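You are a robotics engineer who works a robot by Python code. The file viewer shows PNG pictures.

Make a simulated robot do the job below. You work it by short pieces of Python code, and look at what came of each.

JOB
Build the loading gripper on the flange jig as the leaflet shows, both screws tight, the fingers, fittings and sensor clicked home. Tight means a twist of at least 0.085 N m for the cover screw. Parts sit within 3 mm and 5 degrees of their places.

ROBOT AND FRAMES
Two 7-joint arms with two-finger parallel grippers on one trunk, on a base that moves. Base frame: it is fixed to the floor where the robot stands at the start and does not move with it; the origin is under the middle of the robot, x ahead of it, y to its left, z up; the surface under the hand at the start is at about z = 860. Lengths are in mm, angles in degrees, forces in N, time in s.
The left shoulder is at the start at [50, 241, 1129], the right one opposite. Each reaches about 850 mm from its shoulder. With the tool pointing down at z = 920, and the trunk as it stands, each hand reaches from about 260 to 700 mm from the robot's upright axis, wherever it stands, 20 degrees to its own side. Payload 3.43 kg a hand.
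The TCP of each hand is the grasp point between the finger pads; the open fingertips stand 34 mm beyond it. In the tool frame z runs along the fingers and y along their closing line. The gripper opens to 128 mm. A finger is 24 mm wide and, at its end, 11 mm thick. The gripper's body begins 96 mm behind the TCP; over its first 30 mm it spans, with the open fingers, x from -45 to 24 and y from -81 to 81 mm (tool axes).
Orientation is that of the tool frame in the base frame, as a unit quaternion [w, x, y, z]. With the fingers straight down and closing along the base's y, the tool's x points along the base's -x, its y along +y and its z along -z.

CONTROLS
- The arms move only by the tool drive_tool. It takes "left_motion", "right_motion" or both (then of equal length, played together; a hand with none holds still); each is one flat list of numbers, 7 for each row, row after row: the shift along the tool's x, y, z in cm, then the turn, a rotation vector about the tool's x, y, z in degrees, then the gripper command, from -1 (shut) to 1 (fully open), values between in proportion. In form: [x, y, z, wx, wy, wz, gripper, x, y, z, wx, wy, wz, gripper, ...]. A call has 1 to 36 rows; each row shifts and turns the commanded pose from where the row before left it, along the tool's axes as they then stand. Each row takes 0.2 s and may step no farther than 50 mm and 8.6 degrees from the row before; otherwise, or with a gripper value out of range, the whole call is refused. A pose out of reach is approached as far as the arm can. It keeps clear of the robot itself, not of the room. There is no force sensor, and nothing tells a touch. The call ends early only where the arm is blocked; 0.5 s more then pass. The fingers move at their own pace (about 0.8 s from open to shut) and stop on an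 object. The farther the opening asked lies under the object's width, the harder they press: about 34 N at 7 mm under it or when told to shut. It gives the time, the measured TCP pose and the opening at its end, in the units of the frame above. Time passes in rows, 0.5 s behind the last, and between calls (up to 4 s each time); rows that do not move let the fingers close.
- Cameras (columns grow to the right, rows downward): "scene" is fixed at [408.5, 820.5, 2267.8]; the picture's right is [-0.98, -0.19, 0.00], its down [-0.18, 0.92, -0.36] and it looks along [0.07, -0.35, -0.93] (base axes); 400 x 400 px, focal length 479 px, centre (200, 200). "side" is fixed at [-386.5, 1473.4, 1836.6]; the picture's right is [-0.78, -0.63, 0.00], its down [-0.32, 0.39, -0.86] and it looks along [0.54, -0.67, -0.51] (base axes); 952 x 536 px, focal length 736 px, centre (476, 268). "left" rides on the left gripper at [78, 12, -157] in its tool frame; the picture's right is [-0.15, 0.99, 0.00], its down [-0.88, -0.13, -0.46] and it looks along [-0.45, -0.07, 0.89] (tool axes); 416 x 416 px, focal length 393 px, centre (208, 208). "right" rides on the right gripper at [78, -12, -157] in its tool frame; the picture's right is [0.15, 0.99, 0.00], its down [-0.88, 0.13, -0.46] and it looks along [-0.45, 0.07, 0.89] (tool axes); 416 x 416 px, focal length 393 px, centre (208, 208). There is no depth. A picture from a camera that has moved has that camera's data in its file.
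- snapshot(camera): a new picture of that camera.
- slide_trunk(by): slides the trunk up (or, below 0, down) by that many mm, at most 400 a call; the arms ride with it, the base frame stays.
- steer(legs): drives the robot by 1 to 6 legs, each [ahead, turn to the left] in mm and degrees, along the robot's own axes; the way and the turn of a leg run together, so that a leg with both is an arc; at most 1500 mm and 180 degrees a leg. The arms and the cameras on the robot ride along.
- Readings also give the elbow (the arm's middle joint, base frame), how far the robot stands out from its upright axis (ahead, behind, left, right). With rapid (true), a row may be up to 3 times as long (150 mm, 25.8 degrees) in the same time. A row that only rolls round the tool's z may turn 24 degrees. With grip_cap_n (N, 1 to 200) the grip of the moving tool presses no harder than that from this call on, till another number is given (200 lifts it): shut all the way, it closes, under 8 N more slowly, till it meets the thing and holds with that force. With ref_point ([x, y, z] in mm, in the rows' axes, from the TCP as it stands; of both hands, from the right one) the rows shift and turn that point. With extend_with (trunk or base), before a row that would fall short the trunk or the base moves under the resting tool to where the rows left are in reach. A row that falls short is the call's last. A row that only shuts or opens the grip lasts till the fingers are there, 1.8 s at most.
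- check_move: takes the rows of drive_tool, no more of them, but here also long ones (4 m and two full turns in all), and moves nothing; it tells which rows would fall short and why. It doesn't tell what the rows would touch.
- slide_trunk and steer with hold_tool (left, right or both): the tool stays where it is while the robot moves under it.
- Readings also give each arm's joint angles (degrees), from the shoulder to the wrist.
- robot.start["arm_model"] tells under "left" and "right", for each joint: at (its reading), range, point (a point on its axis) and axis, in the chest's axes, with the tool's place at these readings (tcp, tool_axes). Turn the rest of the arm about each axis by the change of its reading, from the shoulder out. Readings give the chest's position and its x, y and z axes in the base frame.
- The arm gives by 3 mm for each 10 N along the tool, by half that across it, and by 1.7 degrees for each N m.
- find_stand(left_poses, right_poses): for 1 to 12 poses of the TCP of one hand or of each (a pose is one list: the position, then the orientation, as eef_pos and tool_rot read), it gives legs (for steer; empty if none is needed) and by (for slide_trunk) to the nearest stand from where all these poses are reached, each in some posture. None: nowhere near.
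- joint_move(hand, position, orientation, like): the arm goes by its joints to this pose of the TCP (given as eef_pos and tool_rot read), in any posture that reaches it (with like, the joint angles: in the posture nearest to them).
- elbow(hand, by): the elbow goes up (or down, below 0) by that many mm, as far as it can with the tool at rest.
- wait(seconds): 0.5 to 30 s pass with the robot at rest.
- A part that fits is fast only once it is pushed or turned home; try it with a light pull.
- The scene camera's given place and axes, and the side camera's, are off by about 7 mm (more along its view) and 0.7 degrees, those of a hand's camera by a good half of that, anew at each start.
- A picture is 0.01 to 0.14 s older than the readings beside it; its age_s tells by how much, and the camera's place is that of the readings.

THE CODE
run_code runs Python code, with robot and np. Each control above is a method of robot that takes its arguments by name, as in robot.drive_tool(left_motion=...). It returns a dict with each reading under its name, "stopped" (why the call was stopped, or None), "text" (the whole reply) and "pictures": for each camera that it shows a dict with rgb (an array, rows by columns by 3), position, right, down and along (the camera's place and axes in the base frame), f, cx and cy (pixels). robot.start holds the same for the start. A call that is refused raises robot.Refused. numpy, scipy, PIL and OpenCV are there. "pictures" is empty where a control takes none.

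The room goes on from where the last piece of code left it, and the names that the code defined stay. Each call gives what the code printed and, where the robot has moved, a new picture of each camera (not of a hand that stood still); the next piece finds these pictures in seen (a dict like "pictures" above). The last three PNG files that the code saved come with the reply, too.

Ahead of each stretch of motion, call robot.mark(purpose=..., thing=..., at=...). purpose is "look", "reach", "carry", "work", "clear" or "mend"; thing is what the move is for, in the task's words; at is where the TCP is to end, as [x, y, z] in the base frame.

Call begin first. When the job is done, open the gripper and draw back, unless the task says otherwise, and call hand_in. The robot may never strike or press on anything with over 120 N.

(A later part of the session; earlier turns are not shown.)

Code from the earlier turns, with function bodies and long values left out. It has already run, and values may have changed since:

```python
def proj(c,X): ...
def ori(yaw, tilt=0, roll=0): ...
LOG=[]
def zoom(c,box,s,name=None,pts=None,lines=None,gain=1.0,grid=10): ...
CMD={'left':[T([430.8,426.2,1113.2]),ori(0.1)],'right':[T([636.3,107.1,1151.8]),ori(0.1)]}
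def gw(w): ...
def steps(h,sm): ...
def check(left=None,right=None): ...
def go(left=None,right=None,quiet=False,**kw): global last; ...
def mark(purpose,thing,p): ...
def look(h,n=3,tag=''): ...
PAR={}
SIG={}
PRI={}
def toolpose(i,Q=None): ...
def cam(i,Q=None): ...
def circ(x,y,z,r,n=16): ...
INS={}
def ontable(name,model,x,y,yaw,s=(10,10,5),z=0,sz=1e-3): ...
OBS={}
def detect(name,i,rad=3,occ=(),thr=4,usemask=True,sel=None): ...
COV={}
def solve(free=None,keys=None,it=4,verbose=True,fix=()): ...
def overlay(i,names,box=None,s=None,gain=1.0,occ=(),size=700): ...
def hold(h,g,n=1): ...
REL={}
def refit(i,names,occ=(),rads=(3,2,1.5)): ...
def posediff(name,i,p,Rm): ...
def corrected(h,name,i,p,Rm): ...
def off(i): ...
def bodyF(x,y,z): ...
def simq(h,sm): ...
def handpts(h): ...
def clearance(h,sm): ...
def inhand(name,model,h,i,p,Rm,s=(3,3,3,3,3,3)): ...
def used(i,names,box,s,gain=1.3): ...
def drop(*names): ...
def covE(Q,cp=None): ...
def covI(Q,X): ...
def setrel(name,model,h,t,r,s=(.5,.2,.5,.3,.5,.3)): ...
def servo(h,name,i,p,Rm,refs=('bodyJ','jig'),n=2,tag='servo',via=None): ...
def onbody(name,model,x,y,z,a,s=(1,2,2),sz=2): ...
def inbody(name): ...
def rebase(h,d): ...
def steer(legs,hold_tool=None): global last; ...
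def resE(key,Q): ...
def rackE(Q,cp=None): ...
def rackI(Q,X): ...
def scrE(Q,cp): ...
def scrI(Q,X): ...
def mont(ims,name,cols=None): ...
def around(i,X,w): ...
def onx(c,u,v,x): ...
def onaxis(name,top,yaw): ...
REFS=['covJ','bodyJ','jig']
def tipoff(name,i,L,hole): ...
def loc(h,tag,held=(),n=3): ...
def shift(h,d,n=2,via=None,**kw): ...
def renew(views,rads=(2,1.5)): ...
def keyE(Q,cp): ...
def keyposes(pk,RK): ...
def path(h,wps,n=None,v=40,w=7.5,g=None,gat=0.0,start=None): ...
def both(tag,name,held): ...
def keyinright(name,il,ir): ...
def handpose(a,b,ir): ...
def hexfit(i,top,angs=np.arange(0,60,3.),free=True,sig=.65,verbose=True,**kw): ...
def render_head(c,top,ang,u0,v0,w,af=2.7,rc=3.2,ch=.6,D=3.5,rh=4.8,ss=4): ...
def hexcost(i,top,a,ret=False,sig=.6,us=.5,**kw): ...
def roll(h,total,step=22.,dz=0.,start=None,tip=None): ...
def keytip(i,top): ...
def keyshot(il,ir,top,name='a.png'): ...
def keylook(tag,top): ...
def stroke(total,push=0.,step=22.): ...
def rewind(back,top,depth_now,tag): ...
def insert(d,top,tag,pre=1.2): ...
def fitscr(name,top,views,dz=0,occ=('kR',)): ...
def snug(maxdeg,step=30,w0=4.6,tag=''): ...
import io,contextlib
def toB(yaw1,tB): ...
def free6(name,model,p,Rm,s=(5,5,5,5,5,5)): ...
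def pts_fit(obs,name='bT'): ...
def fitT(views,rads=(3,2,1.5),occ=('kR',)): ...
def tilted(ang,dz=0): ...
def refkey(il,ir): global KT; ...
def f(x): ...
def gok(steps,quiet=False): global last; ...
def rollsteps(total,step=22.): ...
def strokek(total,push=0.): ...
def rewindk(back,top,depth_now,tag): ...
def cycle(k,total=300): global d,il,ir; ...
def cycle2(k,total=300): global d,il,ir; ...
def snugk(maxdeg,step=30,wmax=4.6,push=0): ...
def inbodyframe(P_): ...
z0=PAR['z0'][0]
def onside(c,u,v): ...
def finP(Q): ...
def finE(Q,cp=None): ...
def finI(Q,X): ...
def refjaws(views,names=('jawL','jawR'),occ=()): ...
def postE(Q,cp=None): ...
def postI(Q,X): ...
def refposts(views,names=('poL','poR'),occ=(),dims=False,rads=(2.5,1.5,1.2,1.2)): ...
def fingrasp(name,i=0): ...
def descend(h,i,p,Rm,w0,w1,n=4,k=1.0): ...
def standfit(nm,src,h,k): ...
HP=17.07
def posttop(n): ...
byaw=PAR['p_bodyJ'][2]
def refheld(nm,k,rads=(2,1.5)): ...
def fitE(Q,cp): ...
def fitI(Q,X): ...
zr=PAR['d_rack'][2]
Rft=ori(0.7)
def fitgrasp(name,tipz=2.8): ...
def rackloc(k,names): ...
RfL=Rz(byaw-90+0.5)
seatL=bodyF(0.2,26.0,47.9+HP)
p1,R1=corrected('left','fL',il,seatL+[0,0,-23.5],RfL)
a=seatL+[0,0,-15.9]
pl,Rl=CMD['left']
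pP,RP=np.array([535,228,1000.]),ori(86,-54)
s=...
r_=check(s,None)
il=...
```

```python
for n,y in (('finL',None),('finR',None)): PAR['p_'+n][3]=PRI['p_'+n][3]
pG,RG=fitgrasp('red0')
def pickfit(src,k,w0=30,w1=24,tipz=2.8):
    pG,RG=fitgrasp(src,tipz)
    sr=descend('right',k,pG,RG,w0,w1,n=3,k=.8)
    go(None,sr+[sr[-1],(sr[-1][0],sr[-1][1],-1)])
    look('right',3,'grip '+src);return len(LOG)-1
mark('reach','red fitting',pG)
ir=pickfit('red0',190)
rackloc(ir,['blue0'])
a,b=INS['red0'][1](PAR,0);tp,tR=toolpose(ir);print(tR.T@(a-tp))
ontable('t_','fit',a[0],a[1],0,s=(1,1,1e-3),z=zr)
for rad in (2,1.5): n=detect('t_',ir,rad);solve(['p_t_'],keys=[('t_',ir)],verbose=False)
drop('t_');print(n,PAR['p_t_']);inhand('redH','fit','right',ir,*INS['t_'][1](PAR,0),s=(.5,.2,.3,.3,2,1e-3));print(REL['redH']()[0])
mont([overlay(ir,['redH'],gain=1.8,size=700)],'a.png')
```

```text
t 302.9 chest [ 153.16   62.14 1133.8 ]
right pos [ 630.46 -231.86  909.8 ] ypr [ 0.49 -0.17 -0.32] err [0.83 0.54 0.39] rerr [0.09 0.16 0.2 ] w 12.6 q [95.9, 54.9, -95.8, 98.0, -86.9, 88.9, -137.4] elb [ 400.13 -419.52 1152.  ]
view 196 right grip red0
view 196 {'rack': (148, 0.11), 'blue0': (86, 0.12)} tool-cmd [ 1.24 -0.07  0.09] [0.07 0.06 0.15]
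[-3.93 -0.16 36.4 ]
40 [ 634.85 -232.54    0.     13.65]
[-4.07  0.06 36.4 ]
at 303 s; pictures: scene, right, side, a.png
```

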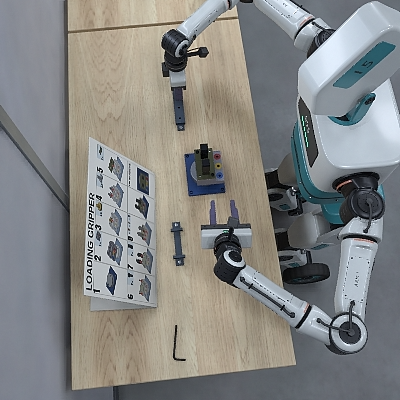

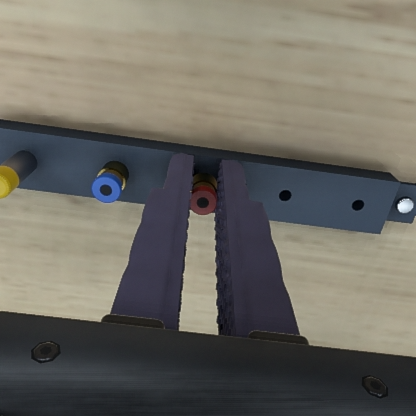

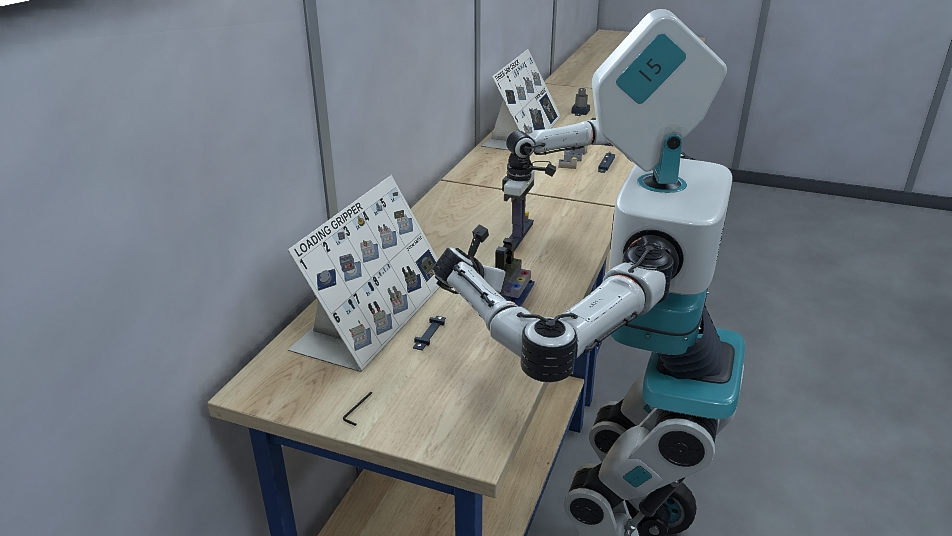

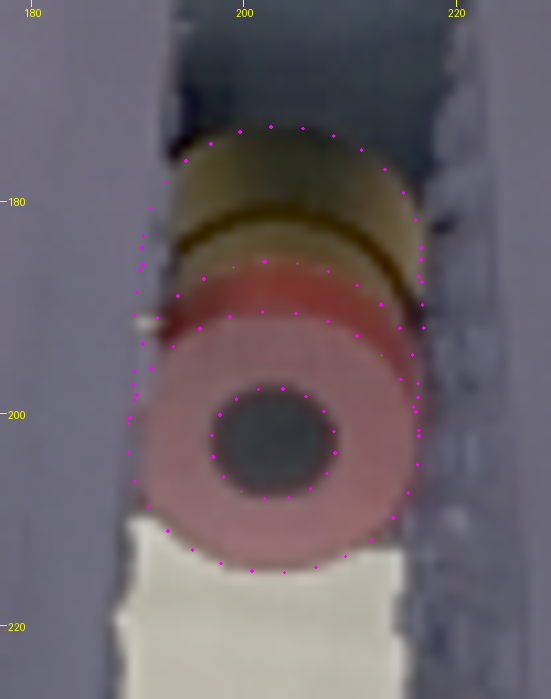

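```python
ZL=21.84
def port(y): return bodyF(-42.03,y,ZL)
def tohover(nm,y,up=18,high=0):
    pr,Rr=CMD['right'];t,r=REL[nm]()
    pH=port(y)+[0,0,up]-Rft@t
    wps=[(pr+[0,0,20],Rr),(np.array([590,(pr[1]-60)/2-25,pH[2]+2+high]),Rft),(np.array([pH[0]-2,-45,pH[2]+8+high]),Rft)]
    if high: wps+=[(pH+[-1,-6,high+2],Rft)]
    s=path('right',wps+[(pH,Rft)],v=40)
    print([(p+Rm@t).round(0).tolist() for p,Rm,g in s]);return s,pH
s,pH=tohover('redH',-32.04)
s[0]=(CMD['right'][0]+[0,0,9],s[0][1],-1);s.insert(1,(CMD['right'][0]+[0,0,22],s[0][1],-1))
print([(p+Rm@REL['redH']()[0]).round(0).tolist() for p,Rm,g in s[:5]])
check(None,s)
```

```text
[[634.0, -233.0, 889.0], [627.0, -223.0, 910.0], [605.0, -189.0, 928.0], [585.0, -158.0, 933.0], [563.0, -127.0, 935.0], [541.0, -94.0, 937.0], [528.0, -61.0, 938.0], [526.0, -26.0, 937.0], [527.0, 5.0, 932.0], [528.0, 20.0, 930.0]]
[[634.0, -233.0, 882.0], [634.0, -233.0, 895.0], [627.0, -223.0, 910.0], [605.0, -189.0, 928.0], [585.0, -158.0, 933.0]]
right (11, np.float64(43.4), np.float64(0.3))
every row is in reach
at 303 s; pictures: scene, side
```

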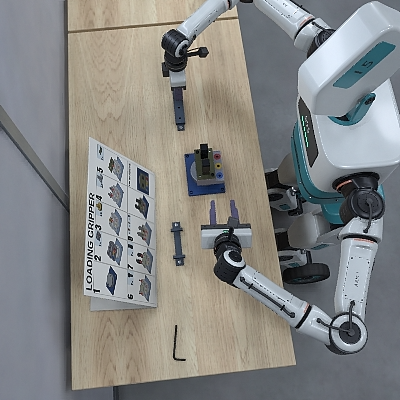

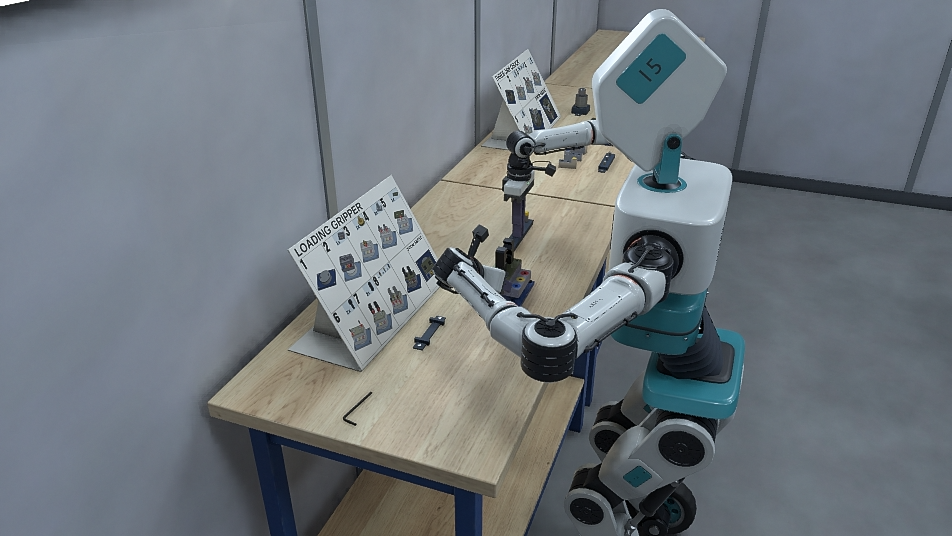

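```python
mark('carry','red fitting',pH-[0,0,18])
go(None,s)
FO=['finL','finR']
def fitlook(nm,tag,y):
    il,ir=both(tag,'',[])
    with contextlib.redirect_stdout(io.StringIO()):
        for i in (il,ir): refit(i,REFS,FO+[nm],rads=(4,3,2,1.5))
    print('tool-cmd',off(ir),'res',{n:(len(OBS[(n,ir)][0]),round(float(np.median(np.abs(resE((n,ir),PAR)))*.5),2)) for n in REFS if (n,ir) in OBS},'sd',COV['v%d'%ir][:3])
    t0=REL[nm]()[0].copy()
    for rad in (2,1.5):
        n=detect(nm,ir,rad);solve(['h_'+nm],keys=[(nm,ir)],verbose=False)
    print(nm,n,'res',round(np.median(np.abs(resE((nm,ir),PAR)))*.5,2),'moved',REL[nm]()[0]-t0,PAR['h_'+nm][3:]);drop(nm)
    a,b=INS[nm][1](PAR,ir);print('shoulder - port',a-port(y),'lean',np.degrees(b[:2,2]))
    return il,ir,a-port(y)
def fitshot(nm,il,ir,y,L=10):
    a,b=INS[nm][1](PAR,ir);ring=circ(0,0,-L,4,16)[0]@b.T+a;hole=circ(0,0,0,4.2,16)[0]+port(y)
    mont([zoom(cam(k),around(k,port(y)+[0,0,12],w),350/w,gain=1.8,grid=10,pts=proj(cam(k),np.r_[ring,hole])) for k,w in((ir,45),(il,30))],'a.png')
il,ir,d=fitlook('redH','hover red',-32.04)
fitshot('redH',il,ir,-32.04)
```

```text
t 305.6 chest [ 153.16   62.14 1133.5 ]
right pos [522.81  18.35 967.6 ] ypr [ 0.95 -0.23  0.04] err [-1.05 -1.97  1.52] rerr [0.03 0.23 0.25] w 12.6 q [103.6, 22.6, -91.4, 109.8, -76.7, 89.3, -93.9] elb [ 489.46 -281.92 1203.1 ]
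view 197 left hover red
view 198 right hover red
tool-cmd [-0.26 -0.74  1.08] res {'covJ': (30, 0.25), 'bodyJ': (106, 0.1), 'jig': (49, 0.11)} sd [0.11 0.1  0.2 ]
redH 38 res 0.15 moved [ 0.33 -0.01  0.07] [0.02 0.92 0.  ]
shoulder - port [-0.75 -0.7  19.  ] lean [ 1.01 -0.29]
at 306 s; pictures: scene, right, side, a.png
```

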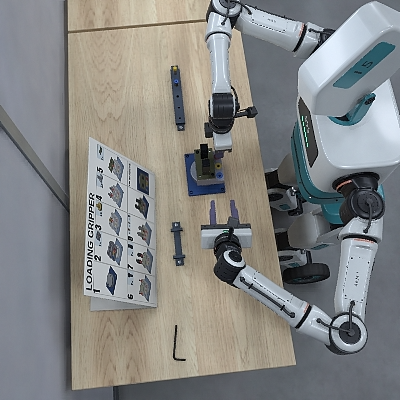

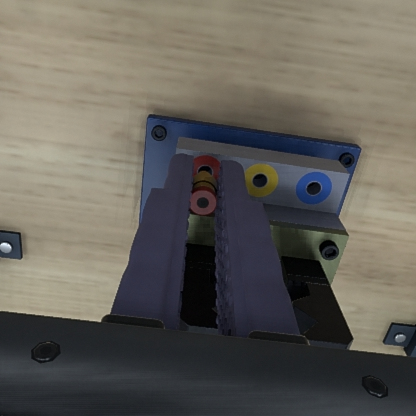

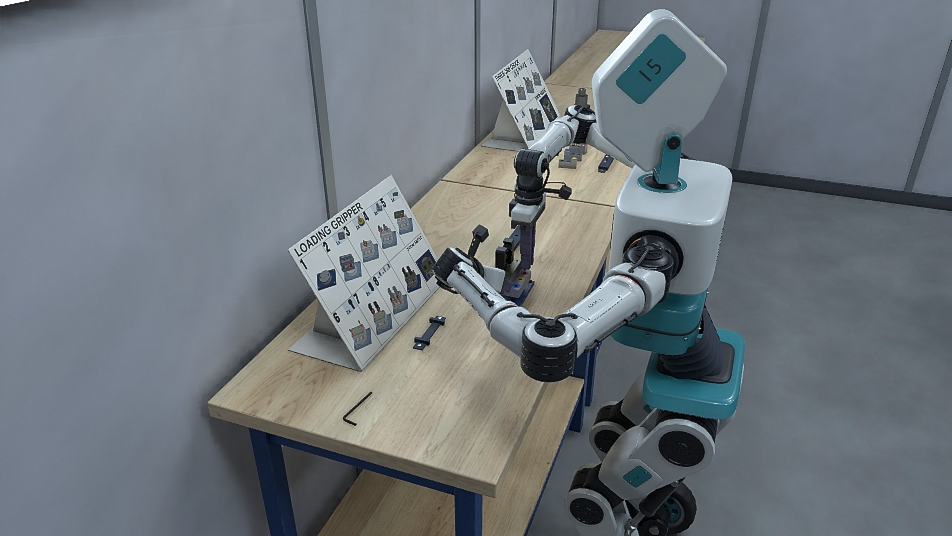

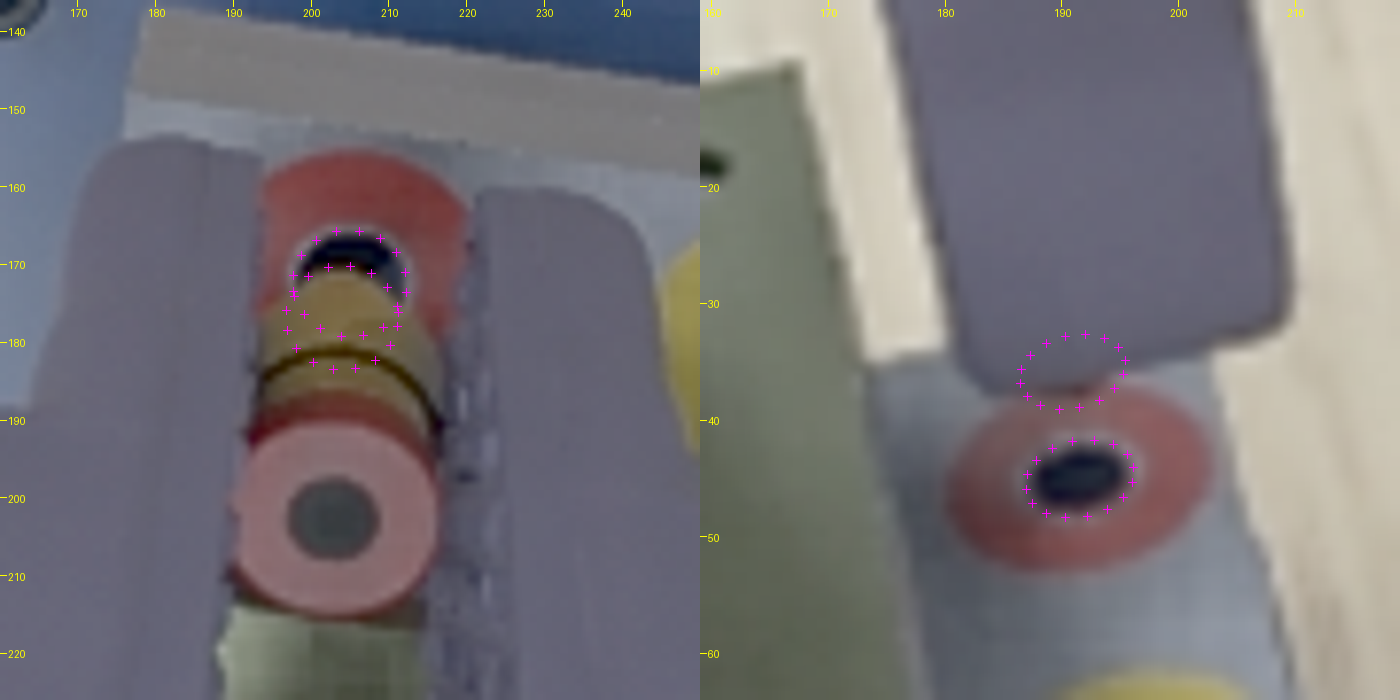

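```python
def fitlook(nm,tag,y):
    il,ir=both(tag,'',[])
    with contextlib.redirect_stdout(io.StringIO()):
        for i in (il,ir): refit(i,REFS,FO+[nm]+PLACED,rads=(4,3,2,1.5))
    print('tool-cmd',off(ir),'res',{n:(len(OBS[(n,ir)][0]),round(float(np.median(np.abs(resE((n,ir),PAR)))*.5),2)) for n in REFS if (n,ir) in OBS},'sd',COV['v%d'%ir][:3])
    a,b=INS[nm][1](PAR,ir);print('shoulder - port',a-port(y),'lean',np.degrees(b[:2,2]))
    return il,ir,a-port(y)
PLACED=[]
PAR['h_redH'][:]=0
d=INS['redH'][1](PAR,ir)[0]-port(-32.04);print(d)
def lower(d,zs,k=.85):
    p,Rm=CMD['right'];go(None,[(p+[-d[0]*k,-d[1]*k,z-d[2]],Rm,-1) for z in zs])
lower(d,(15,12,10,7.5,5))
il,ir,d=fitlook('redH','in red',-32.04)
mont([overlay(ir,['redH','bodyJ'],gain=1.8,size=700,box=(160,135,250,225)),overlay(il,['bodyJ','covJ'],gain=1.5,size=700,box=(150,0,230,80))],'a.png')
```

```text
[-0.42 -0.69 19.06]
t 306.8 chest [ 153.25   62.11 1133.4 ]
right pos [524.73  19.85 954.1 ] ypr [ 0.95 -0.23  0.04] err [ 0.52 -1.05  2.09] rerr [0.03 0.23 0.25] w 12.6 q [102.2, 22.5, -92.5, 110.1, -78.4, 88.1, -93.7] elb [ 489.7  -277.71 1196.6 ]
view 199 left in red
view 200 right in red
tool-cmd [ 0.34 -0.68  1.94] res {'covJ': (32, 0.3), 'bodyJ': (97, 0.14), 'jig': (50, 0.07)} sd [0.1  0.1  0.19]
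shoulder - port [ 0.56 -0.03  5.86] lean [ 0.06 -0.34]
at 307 s; pictures: scene, right, side, a.png
```

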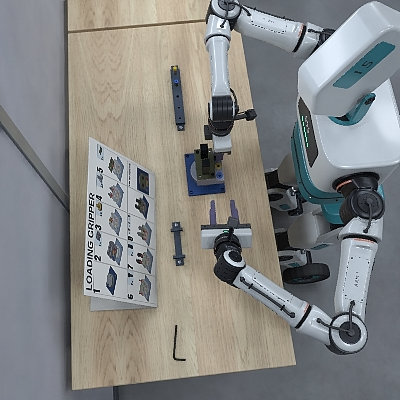

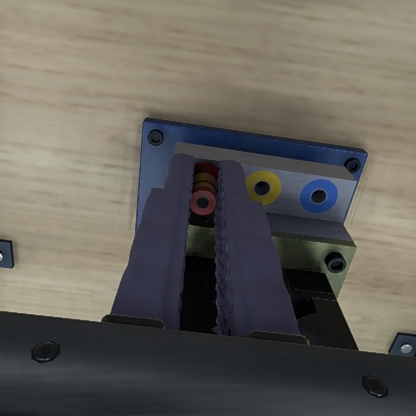

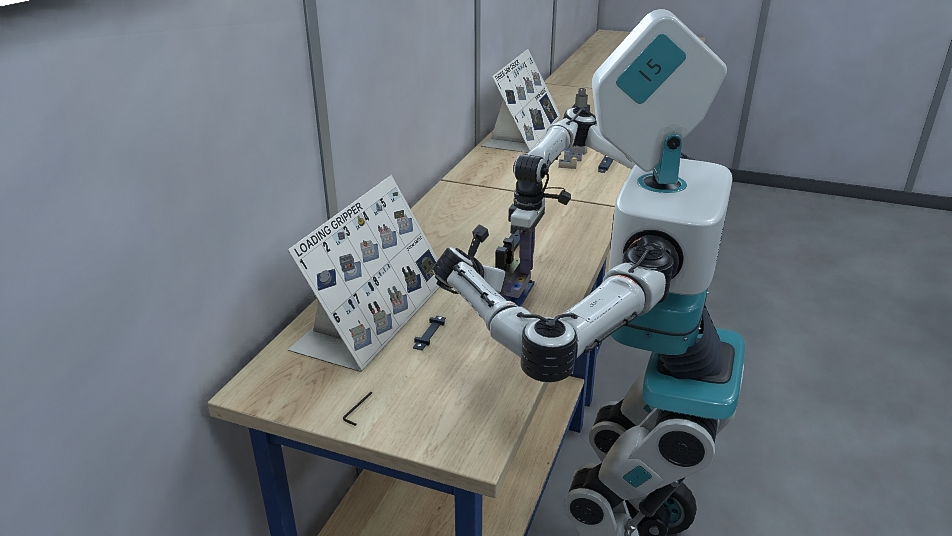

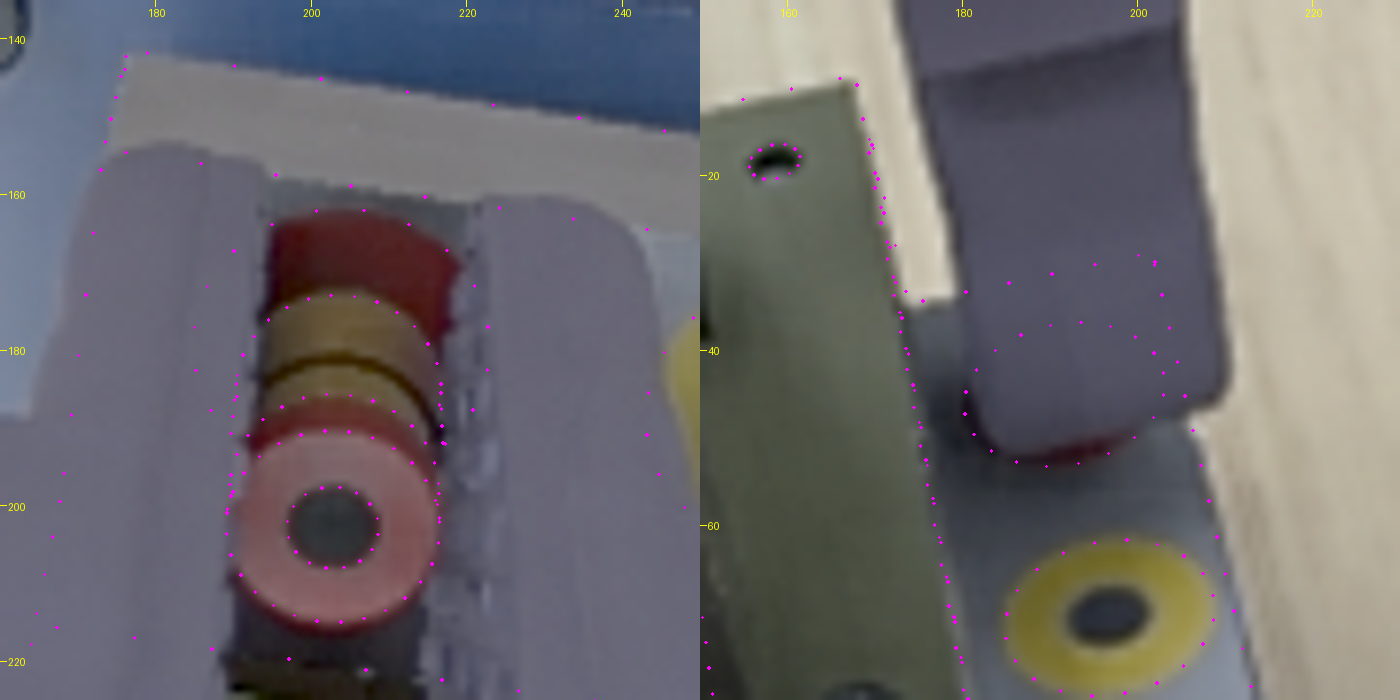

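```python
mark('work','red fitting',CMD['right'][0]-d)
lower(d,(5,3,0.5,-2,-4),k=.8)
il,ir,d=fitlook('redH','push red',-32.04)
mont([overlay(ir,['redH','bodyJ'],gain=1.8,size=700,box=(160,135,250,225)),overlay(il,['bodyJ','covJ','jig'],gain=1.5,size=700,box=(80,0,250,200))],'a.png')
```

```text
t 308.0 chest [ 153.     60.93 1133.8 ]
right pos [523.81  19.92 947.  ] ypr [ 0.83 -0.02 -0.11] err [ 0.05 -1.    4.85] rerr [-0.11  0.02  0.13] w 12.6 q [101.6, 22.4, -92.9, 110.3, -79.4, 87.7, -93.4] elb [ 492.33 -281.44 1191.  ]
view 201 left push red
view 202 right push red
tool-cmd [ 0.53 -0.38  5.41] res {'covJ': (29, 0.21), 'bodyJ': (92, 0.12), 'jig': (49, 0.08)} sd [0.1  0.1  0.19]
shoulder - port [ 0.39  0.22 -0.52] lean [-0.09 -0.23]
at 308 s; pictures: scene, right, side, a.png
```

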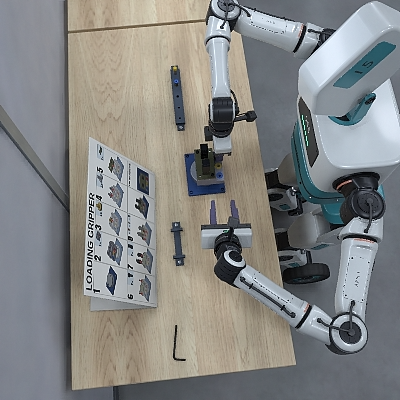

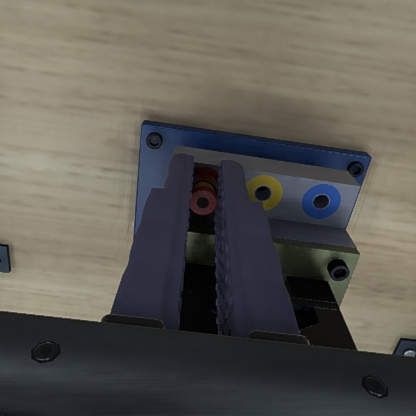

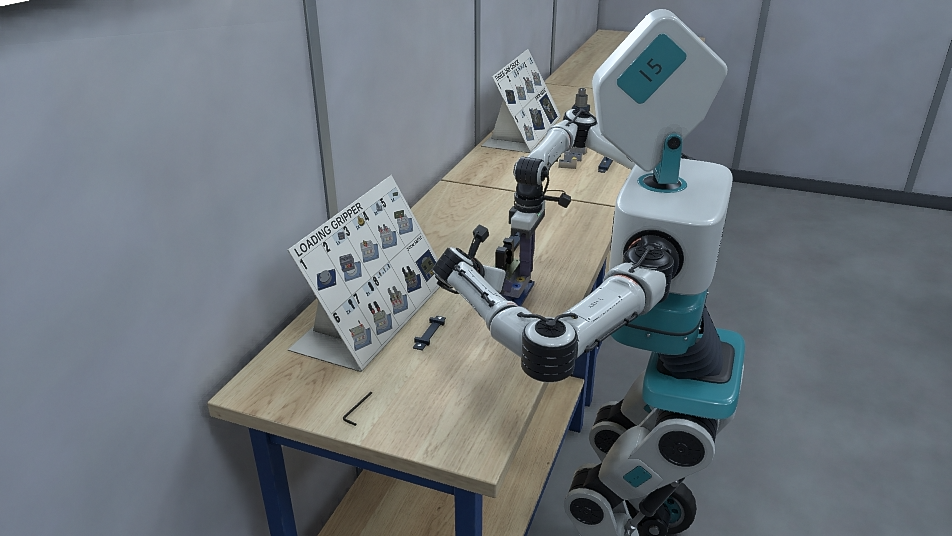

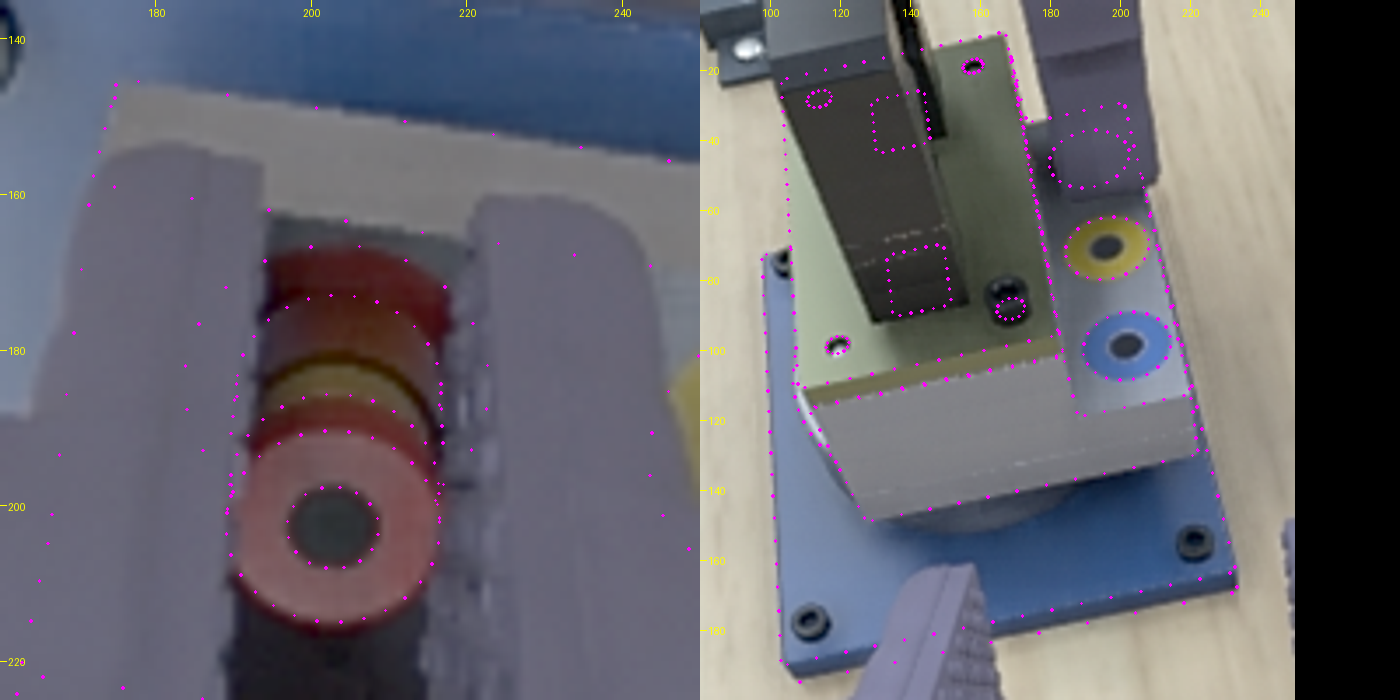

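```python
def pulltest(nm,new,model,y,pre):
    shift('right',[0,0,pre],n=2)
    pr,Rr=CMD['right']
    go(None,[(pr,Rr,-1)]*2+[(pr+[0,0,2],Rr,-1),(pr+[0,0,5],Rr,-1)],grip_cap_n=1.2)
    il,ir,d=fitlook(nm,'pull '+new,y)
    a=port(y);ontable(new,model,a[0],a[1],0,s=(.3,.3,1e-3),z=a[2]-z0,sz=1e-3)
    mont([overlay(ir,[n],gain=1.8,size=600,box=(170,150,240,235)) for n in (nm,new)]+[overlay(il,['bodyJ','covJ','jig'],gain=1.5,size=600,box=(80,0,250,200),occ=FO)],'a.png')
    return il,ir
il,ir=pulltest('redH','redJ','fit',-32.04,4.2)
```

```text
t 308.7 chest [ 153.57   61.07 1133.5 ]
right pos [523.91  19.89 947.1 ] ypr [ 0.83 -0.13 -0.1 ] err [ 0.14 -1.03  0.75] rerr [-0.1   0.13  0.13] w 12.6 q [101.6, 22.4, -92.9, 110.3, -79.2, 87.8, -93.4] elb [ 493.86 -278.14 1190.5 ]
t 310.0 chest [ 153.12   61.31 1133.7 ]
right pos [523.47  20.86 951.5 ] ypr [ 0.95 -0.23  0.04] err [-0.29 -0.06  0.15] rerr [0.03 0.23 0.25] w 14.1 q [101.9, 22.4, -92.5, 110.1, -78.7, 88.2, -93.6] elb [ 491.97 -276.1  1191.7 ]
view 203 left pull redJ
view 204 right pull redJ
tool-cmd [ 0.36 -0.51 -0.24] res {'covJ': (29, 0.27), 'bodyJ': (90, 0.13), 'jig': (49, 0.12)} sd [0.11 0.11 0.2 ]
shoulder - port [0.1  0.08 3.02] lean [ 0.11 -0.21]
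at 310 s; pictures: scene, right, side, a.png
```

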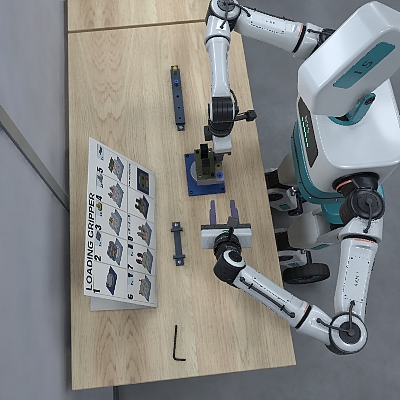

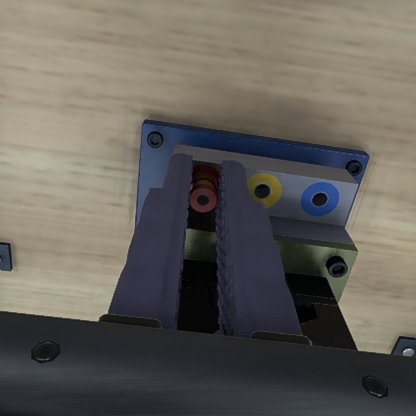

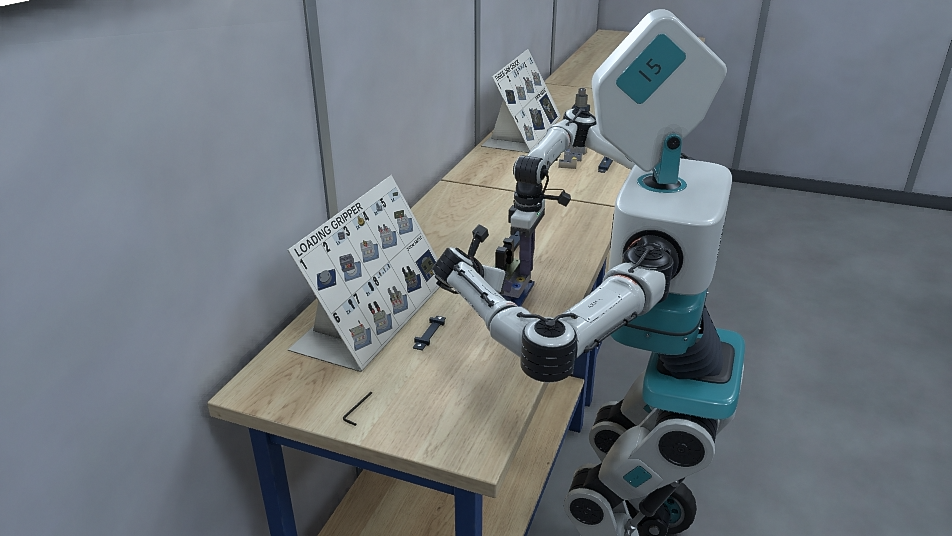

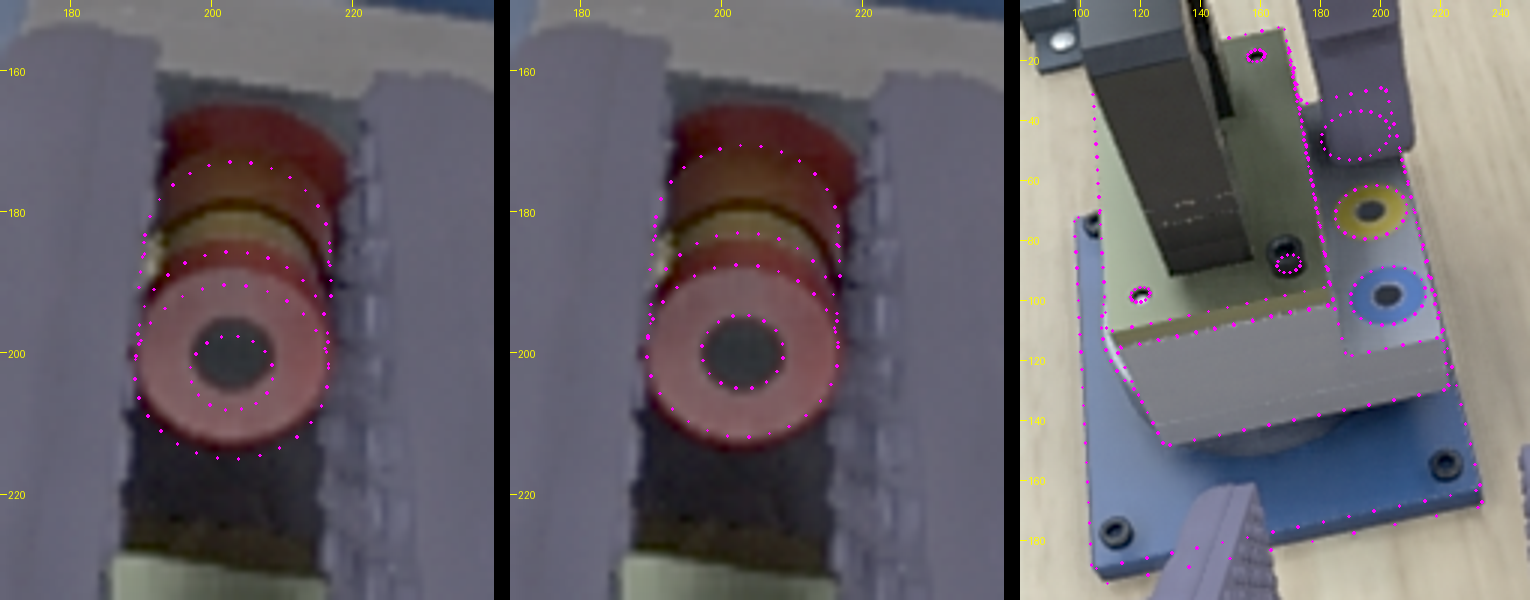

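```python
PLACED=['redJ']
def torack(pG,o=(1.2,-0.3,0.3),rise=24,w=26,w2=30,over=34):
    pr,Rr=CMD['right'];pe=pG-o
    s=hold('right',gw(w),1)+[(pr+[0,0,rise*.45],Rr,gw(w)),(pr+[0,0,rise],Rr,gw(w))]
    s+=path('right',[(np.array([pr[0]-1,-45,pr[2]+rise+4]),Rft),(np.array([590,(pe[1]-45)/2-25,pr[2]+rise]),Rft),(pe+[-2,6,over],Rft),(pe+[0,0,over-14],Rft),(pe,Rft)],start=s[-1][:2],v=40,g=gw(w2))
    print([(p+[0,0,-34]).round(0).tolist() for p,Rm,g in s]);return s
pG,RG=fitgrasp('blue0')
s=torack(pG)
# keep the last stretch vertical
s=s[:-3]+[(pG-[1.2,-0.3,0.3]+v,Rft,gw(30)) for v in ([-3,9,40],[0,0.5,28],[0,0,16],[0,0,6],[0,0,0])]
print([(p+[0,0,-34]).round(0).tolist() for p,Rm,g in s[-8:]])
r_=check(None,s)
```

```text
[[524.0, 21.0, 917.0], [524.0, 21.0, 928.0], [524.0, 21.0, 941.0], [523.0, 5.0, 943.0], [523.0, -27.0, 945.0], [525.0, -63.0, 945.0], [537.0, -97.0, 945.0], [557.0, -131.0, 944.0], [578.0, -164.0, 943.0], [595.0, -198.0, 940.0], [612.0, -235.0, 931.0], [626.0, -266.0, 916.0], [630.0, -279.0, 891.0], [630.0, -279.0, 876.0]]
[[578.0, -164.0, 943.0], [595.0, -198.0, 940.0], [612.0, -235.0, 931.0], [627.0, -270.0, 916.0], [630.0, -278.0, 904.0], [630.0, -279.0, 892.0], [630.0, -279.0, 882.0], [630.0, -279.0, 876.0]]
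right (16, np.float64(41.4), np.float64(0.0))
every row is in reach
at 310 s; pictures: scene, side
```

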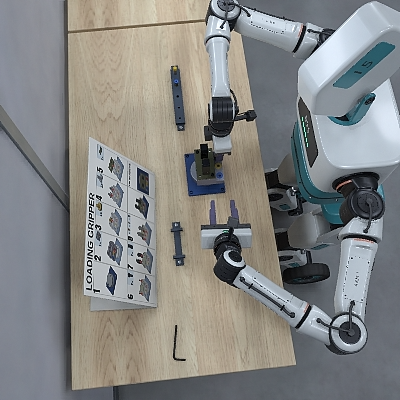

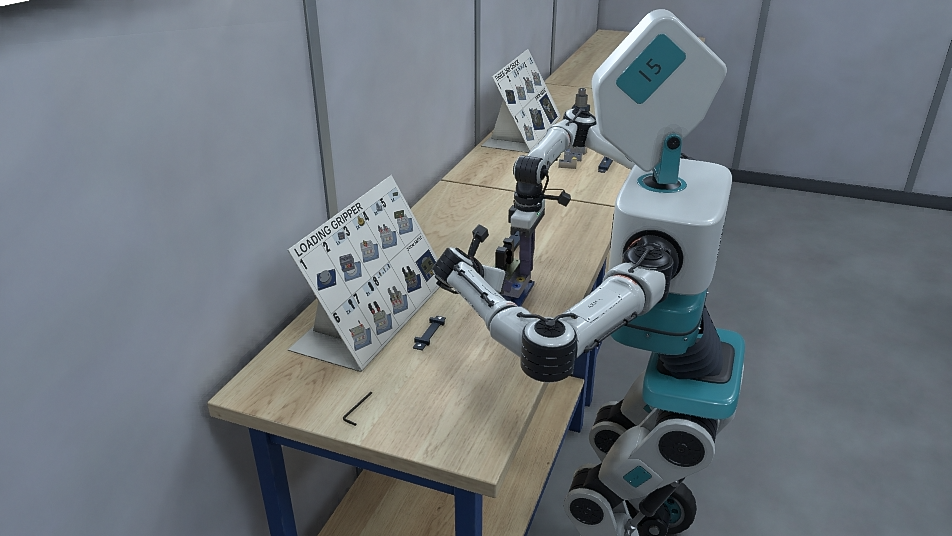

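```python
mark('reach','blue fitting',pG)
go(None,s,grip_cap_n=200)
look('right',3,'at blue');ir=len(LOG)-1
rackloc(ir,['blue0'])
a,b=INS['blue0'][1](PAR,0);tp,tR=toolpose(ir);e=tR.T@(a-tp);print('fitting in tool',e)
look('left',3,'red placed');il=len(LOG)-1
with contextlib.redirect_stdout(io.StringIO()): refit(il,REFS,FO+PLACED,rads=(4,3,2,1.5))
mont([overlay(ir,['blue0','rack'],gain=1.5,size=900,box=(60,100,330,260)),overlay(il,['redJ','bodyJ'],gain=1.5,size=540,box=(160,10,230,80))],'a.png')
```

```text
t 313.6 chest [ 153.45   61.73 1135.2 ]
right pos [ 633.4  -278.67  910.  ] ypr [ 1.06 -0.21  0.15] err [ 3.15 -0.11  0.41] rerr [0.15 0.21 0.36] w 29.7 q [95.5, 59.7, -95.5, 95.2, -87.1, 89.1, -145.6] elb [ 376.06 -439.76 1152.  ]
view 205 right at blue
view 205 {'rack': (124, 0.11), 'blue0': (86, 0.14)} tool-cmd [ 2.49 -0.95  0.35] [0.1  0.05 0.23]
fitting in tool [-2.87  0.53 36.84]
view 206 left red placed
at 314 s; pictures: scene, right, side, a.png
```

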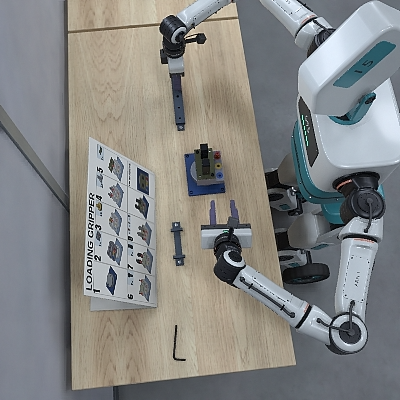

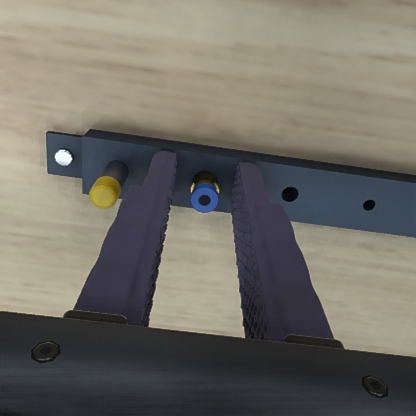

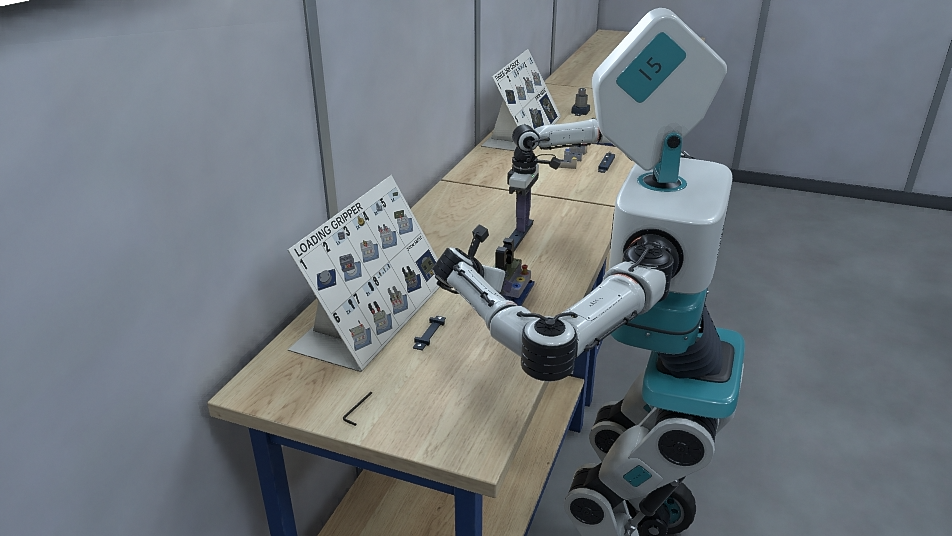

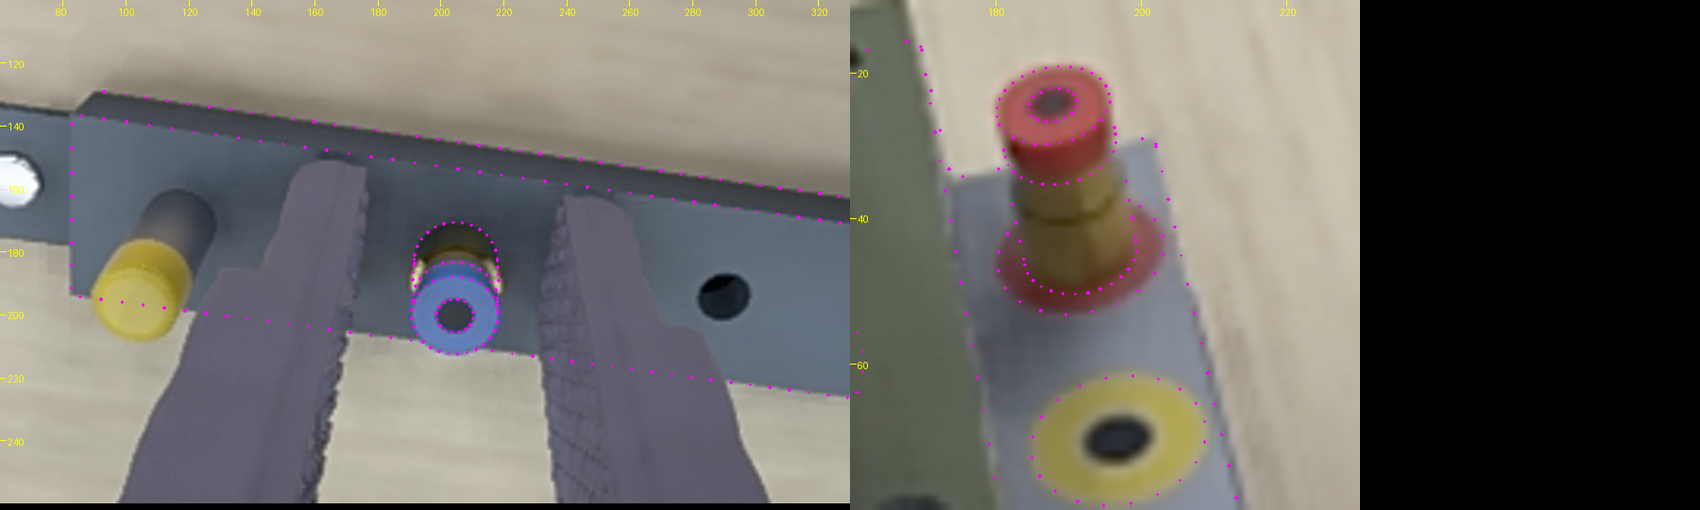

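```python
pr,Rr=CMD['right'];p1=pr+[-0.9,0.4,0]
go(None,[(p1,Rr,gw(22)),(p1,Rr,-1)])
look('right',3,'grip blue');ir=len(LOG)-1
def gripfit(src,nm,model,k,others=()):
    rackloc(k,list(others)+[src])
    a,b=INS[src][1](PAR,0);tp,tR=toolpose(k);print(tR.T@(a-tp))
    ontable('t_',model,a[0],a[1],0,s=(1,1,1e-3),z=zr)
    for rad in (2,1.5): n=detect('t_',k,rad);solve(['p_t_'],keys=[('t_',k)],verbose=False)
    drop('t_');print(n,PAR['p_t_']);inhand(nm,model,'right',k,*INS['t_'][1](PAR,0),s=(.5,.2,.3,.3,2,1e-3));print(REL[nm]()[0])
gripfit('blue0','blueH','fit',ir)
mont([overlay(ir,['blueH'],gain=1.8,size=600)],'a.png')
def carry(nm,y,up=17,clear=952):
    pr,Rr=CMD['right'];t,r=REL[nm]();o=np.array([0.1,-0.6,1.0])
    pH=port(y)+[0,0,up]-Rft@t-o;zc=clear+t[2]
    s=[(pr+[0,0,9],Rr,-1),(pr+[0,0,23],Rr,-1)]
    s+=path('right',[(pr+[-8,12,42],Rft),(np.array([580,(pr[1]-40)/2-15,zc-6]),Rft),(np.array([pH[0]-1,-35,zc]),Rft),(np.array([pH[0],pH[1]-14,zc-1]),Rft)],start=s[-1][:2],v=44)[:-1]
    s+=[(np.array([pH[0],pH[1]-5,zc-4]),Rft,-1),(pH+[0,0,7],Rft,-1),(pH,Rft,-1)]
    print([(p+Rm@t).round(0).tolist() for p,Rm,g in s]);print(steps('right',s));return s,pH
s,pH=carry('blueH',32.04)
```

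```text
t 314.6 chest [ 153.48   61.83 1135.2 ]
right pos [ 632.11 -278.79  909.9 ] ypr [ 0.83 -0.24 -0.08] err [ 2.76 -0.64  0.31] rerr [-0.08  0.24  0.13] w 12.8 q [95.5, 59.9, -95.5, 95.5, -87.2, 89.1, -145.4] elb [ 376.06 -439.76 1152.  ]
view 207 right grip blue
view 207 {'rack': (125, 0.1), 'blue0': (41, 0.16)} tool-cmd [ 2.53 -0.68 -0.07] [0.1  0.07 0.23]
[-3.71 -0.07 36.42]
41 [ 635.49 -278.75    0.     13.65]
[-3.75 -0.01 36.42]
[[633.0, -278.0, 882.0], [633.0, -278.0, 896.0], [628.0, -270.0, 911.0], [615.0, -247.0, 927.0], [599.0, -210.0, 940.0], [583.0, -172.0, 946.0], [564.0, -135.0, 949.0], [544.0, -98.0, 951.0], [529.0, -60.0, 952.0], [526.0, -21.0, 952.0], [526.0, 19.0, 952.0], [527.0, 54.0, 951.0], [527.0, 80.0, 948.0], [527.0, 85.0, 935.0], [527.0, 85.0, 928.0]]
(15, np.float64(42.3), np.float64(0.0))
at 315 s; pictures: scene, right, side, a.png
```

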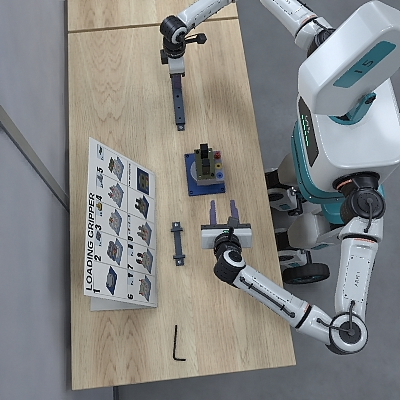

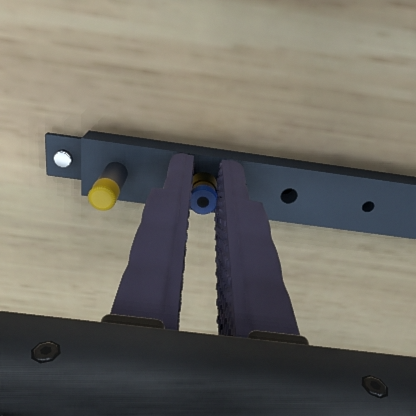

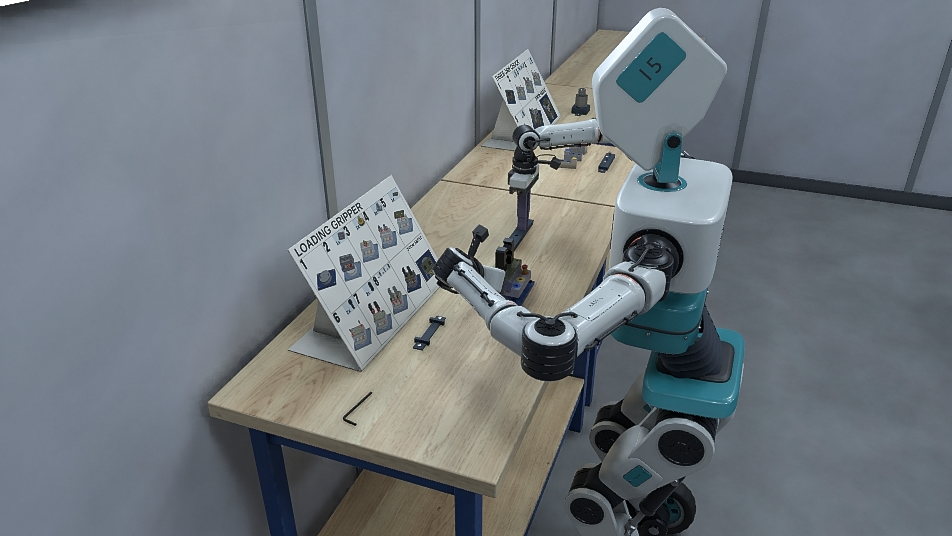

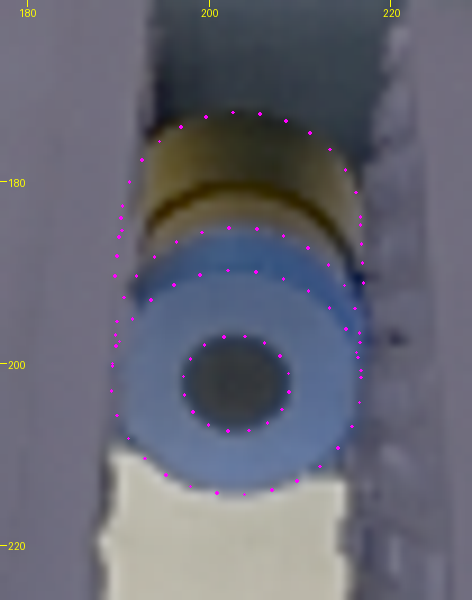

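```python
r_=check(None,s+[(pH-[0,0,21],Rft,-1)])
if 'every row' in r_['text']:
    mark('carry','blue fitting',pH-[0,0,17])
    go(None,s)
    il,ir,d=fitlook('blueH','hover blue',32.04)
    mont([overlay(ir,['blueH','bodyJ'],gain=1.8,size=700,box=(160,135,250,225)),overlay(il,['bodyJ','covJ','redJ'],gain=1.5,size=700,box=(150,10,260,120))],'a.png')
```

```text
right (16, np.float64(42.3), np.float64(0.0))
every row is in reach
t 318.0 chest [ 153.58   61.8  1127.6 ]
right pos [524.66  84.6  965.4 ] ypr [ 0.95 -0.21  0.15] err [ 1.16 -0.48  1.31] rerr [0.15 0.21 0.25] w 12.8 q [103.5, 10.5, -90.6, 100.5, -76.4, 89.3, -91.0] elb [ 503.94 -212.   1202.6 ]
view 208 left hover blue
view 209 right hover blue
tool-cmd [-0.52 -0.13  1.8 ] res {'covJ': (52, 0.2), 'bodyJ': (96, 0.11), 'jig': (47, 0.11)} sd [0.1  0.09 0.18]
shoulder - port [-0.76  0.53 17.78] lean [ 0.01 -0.  ]
at 318 s; pictures: scene, right, side, a.png
```

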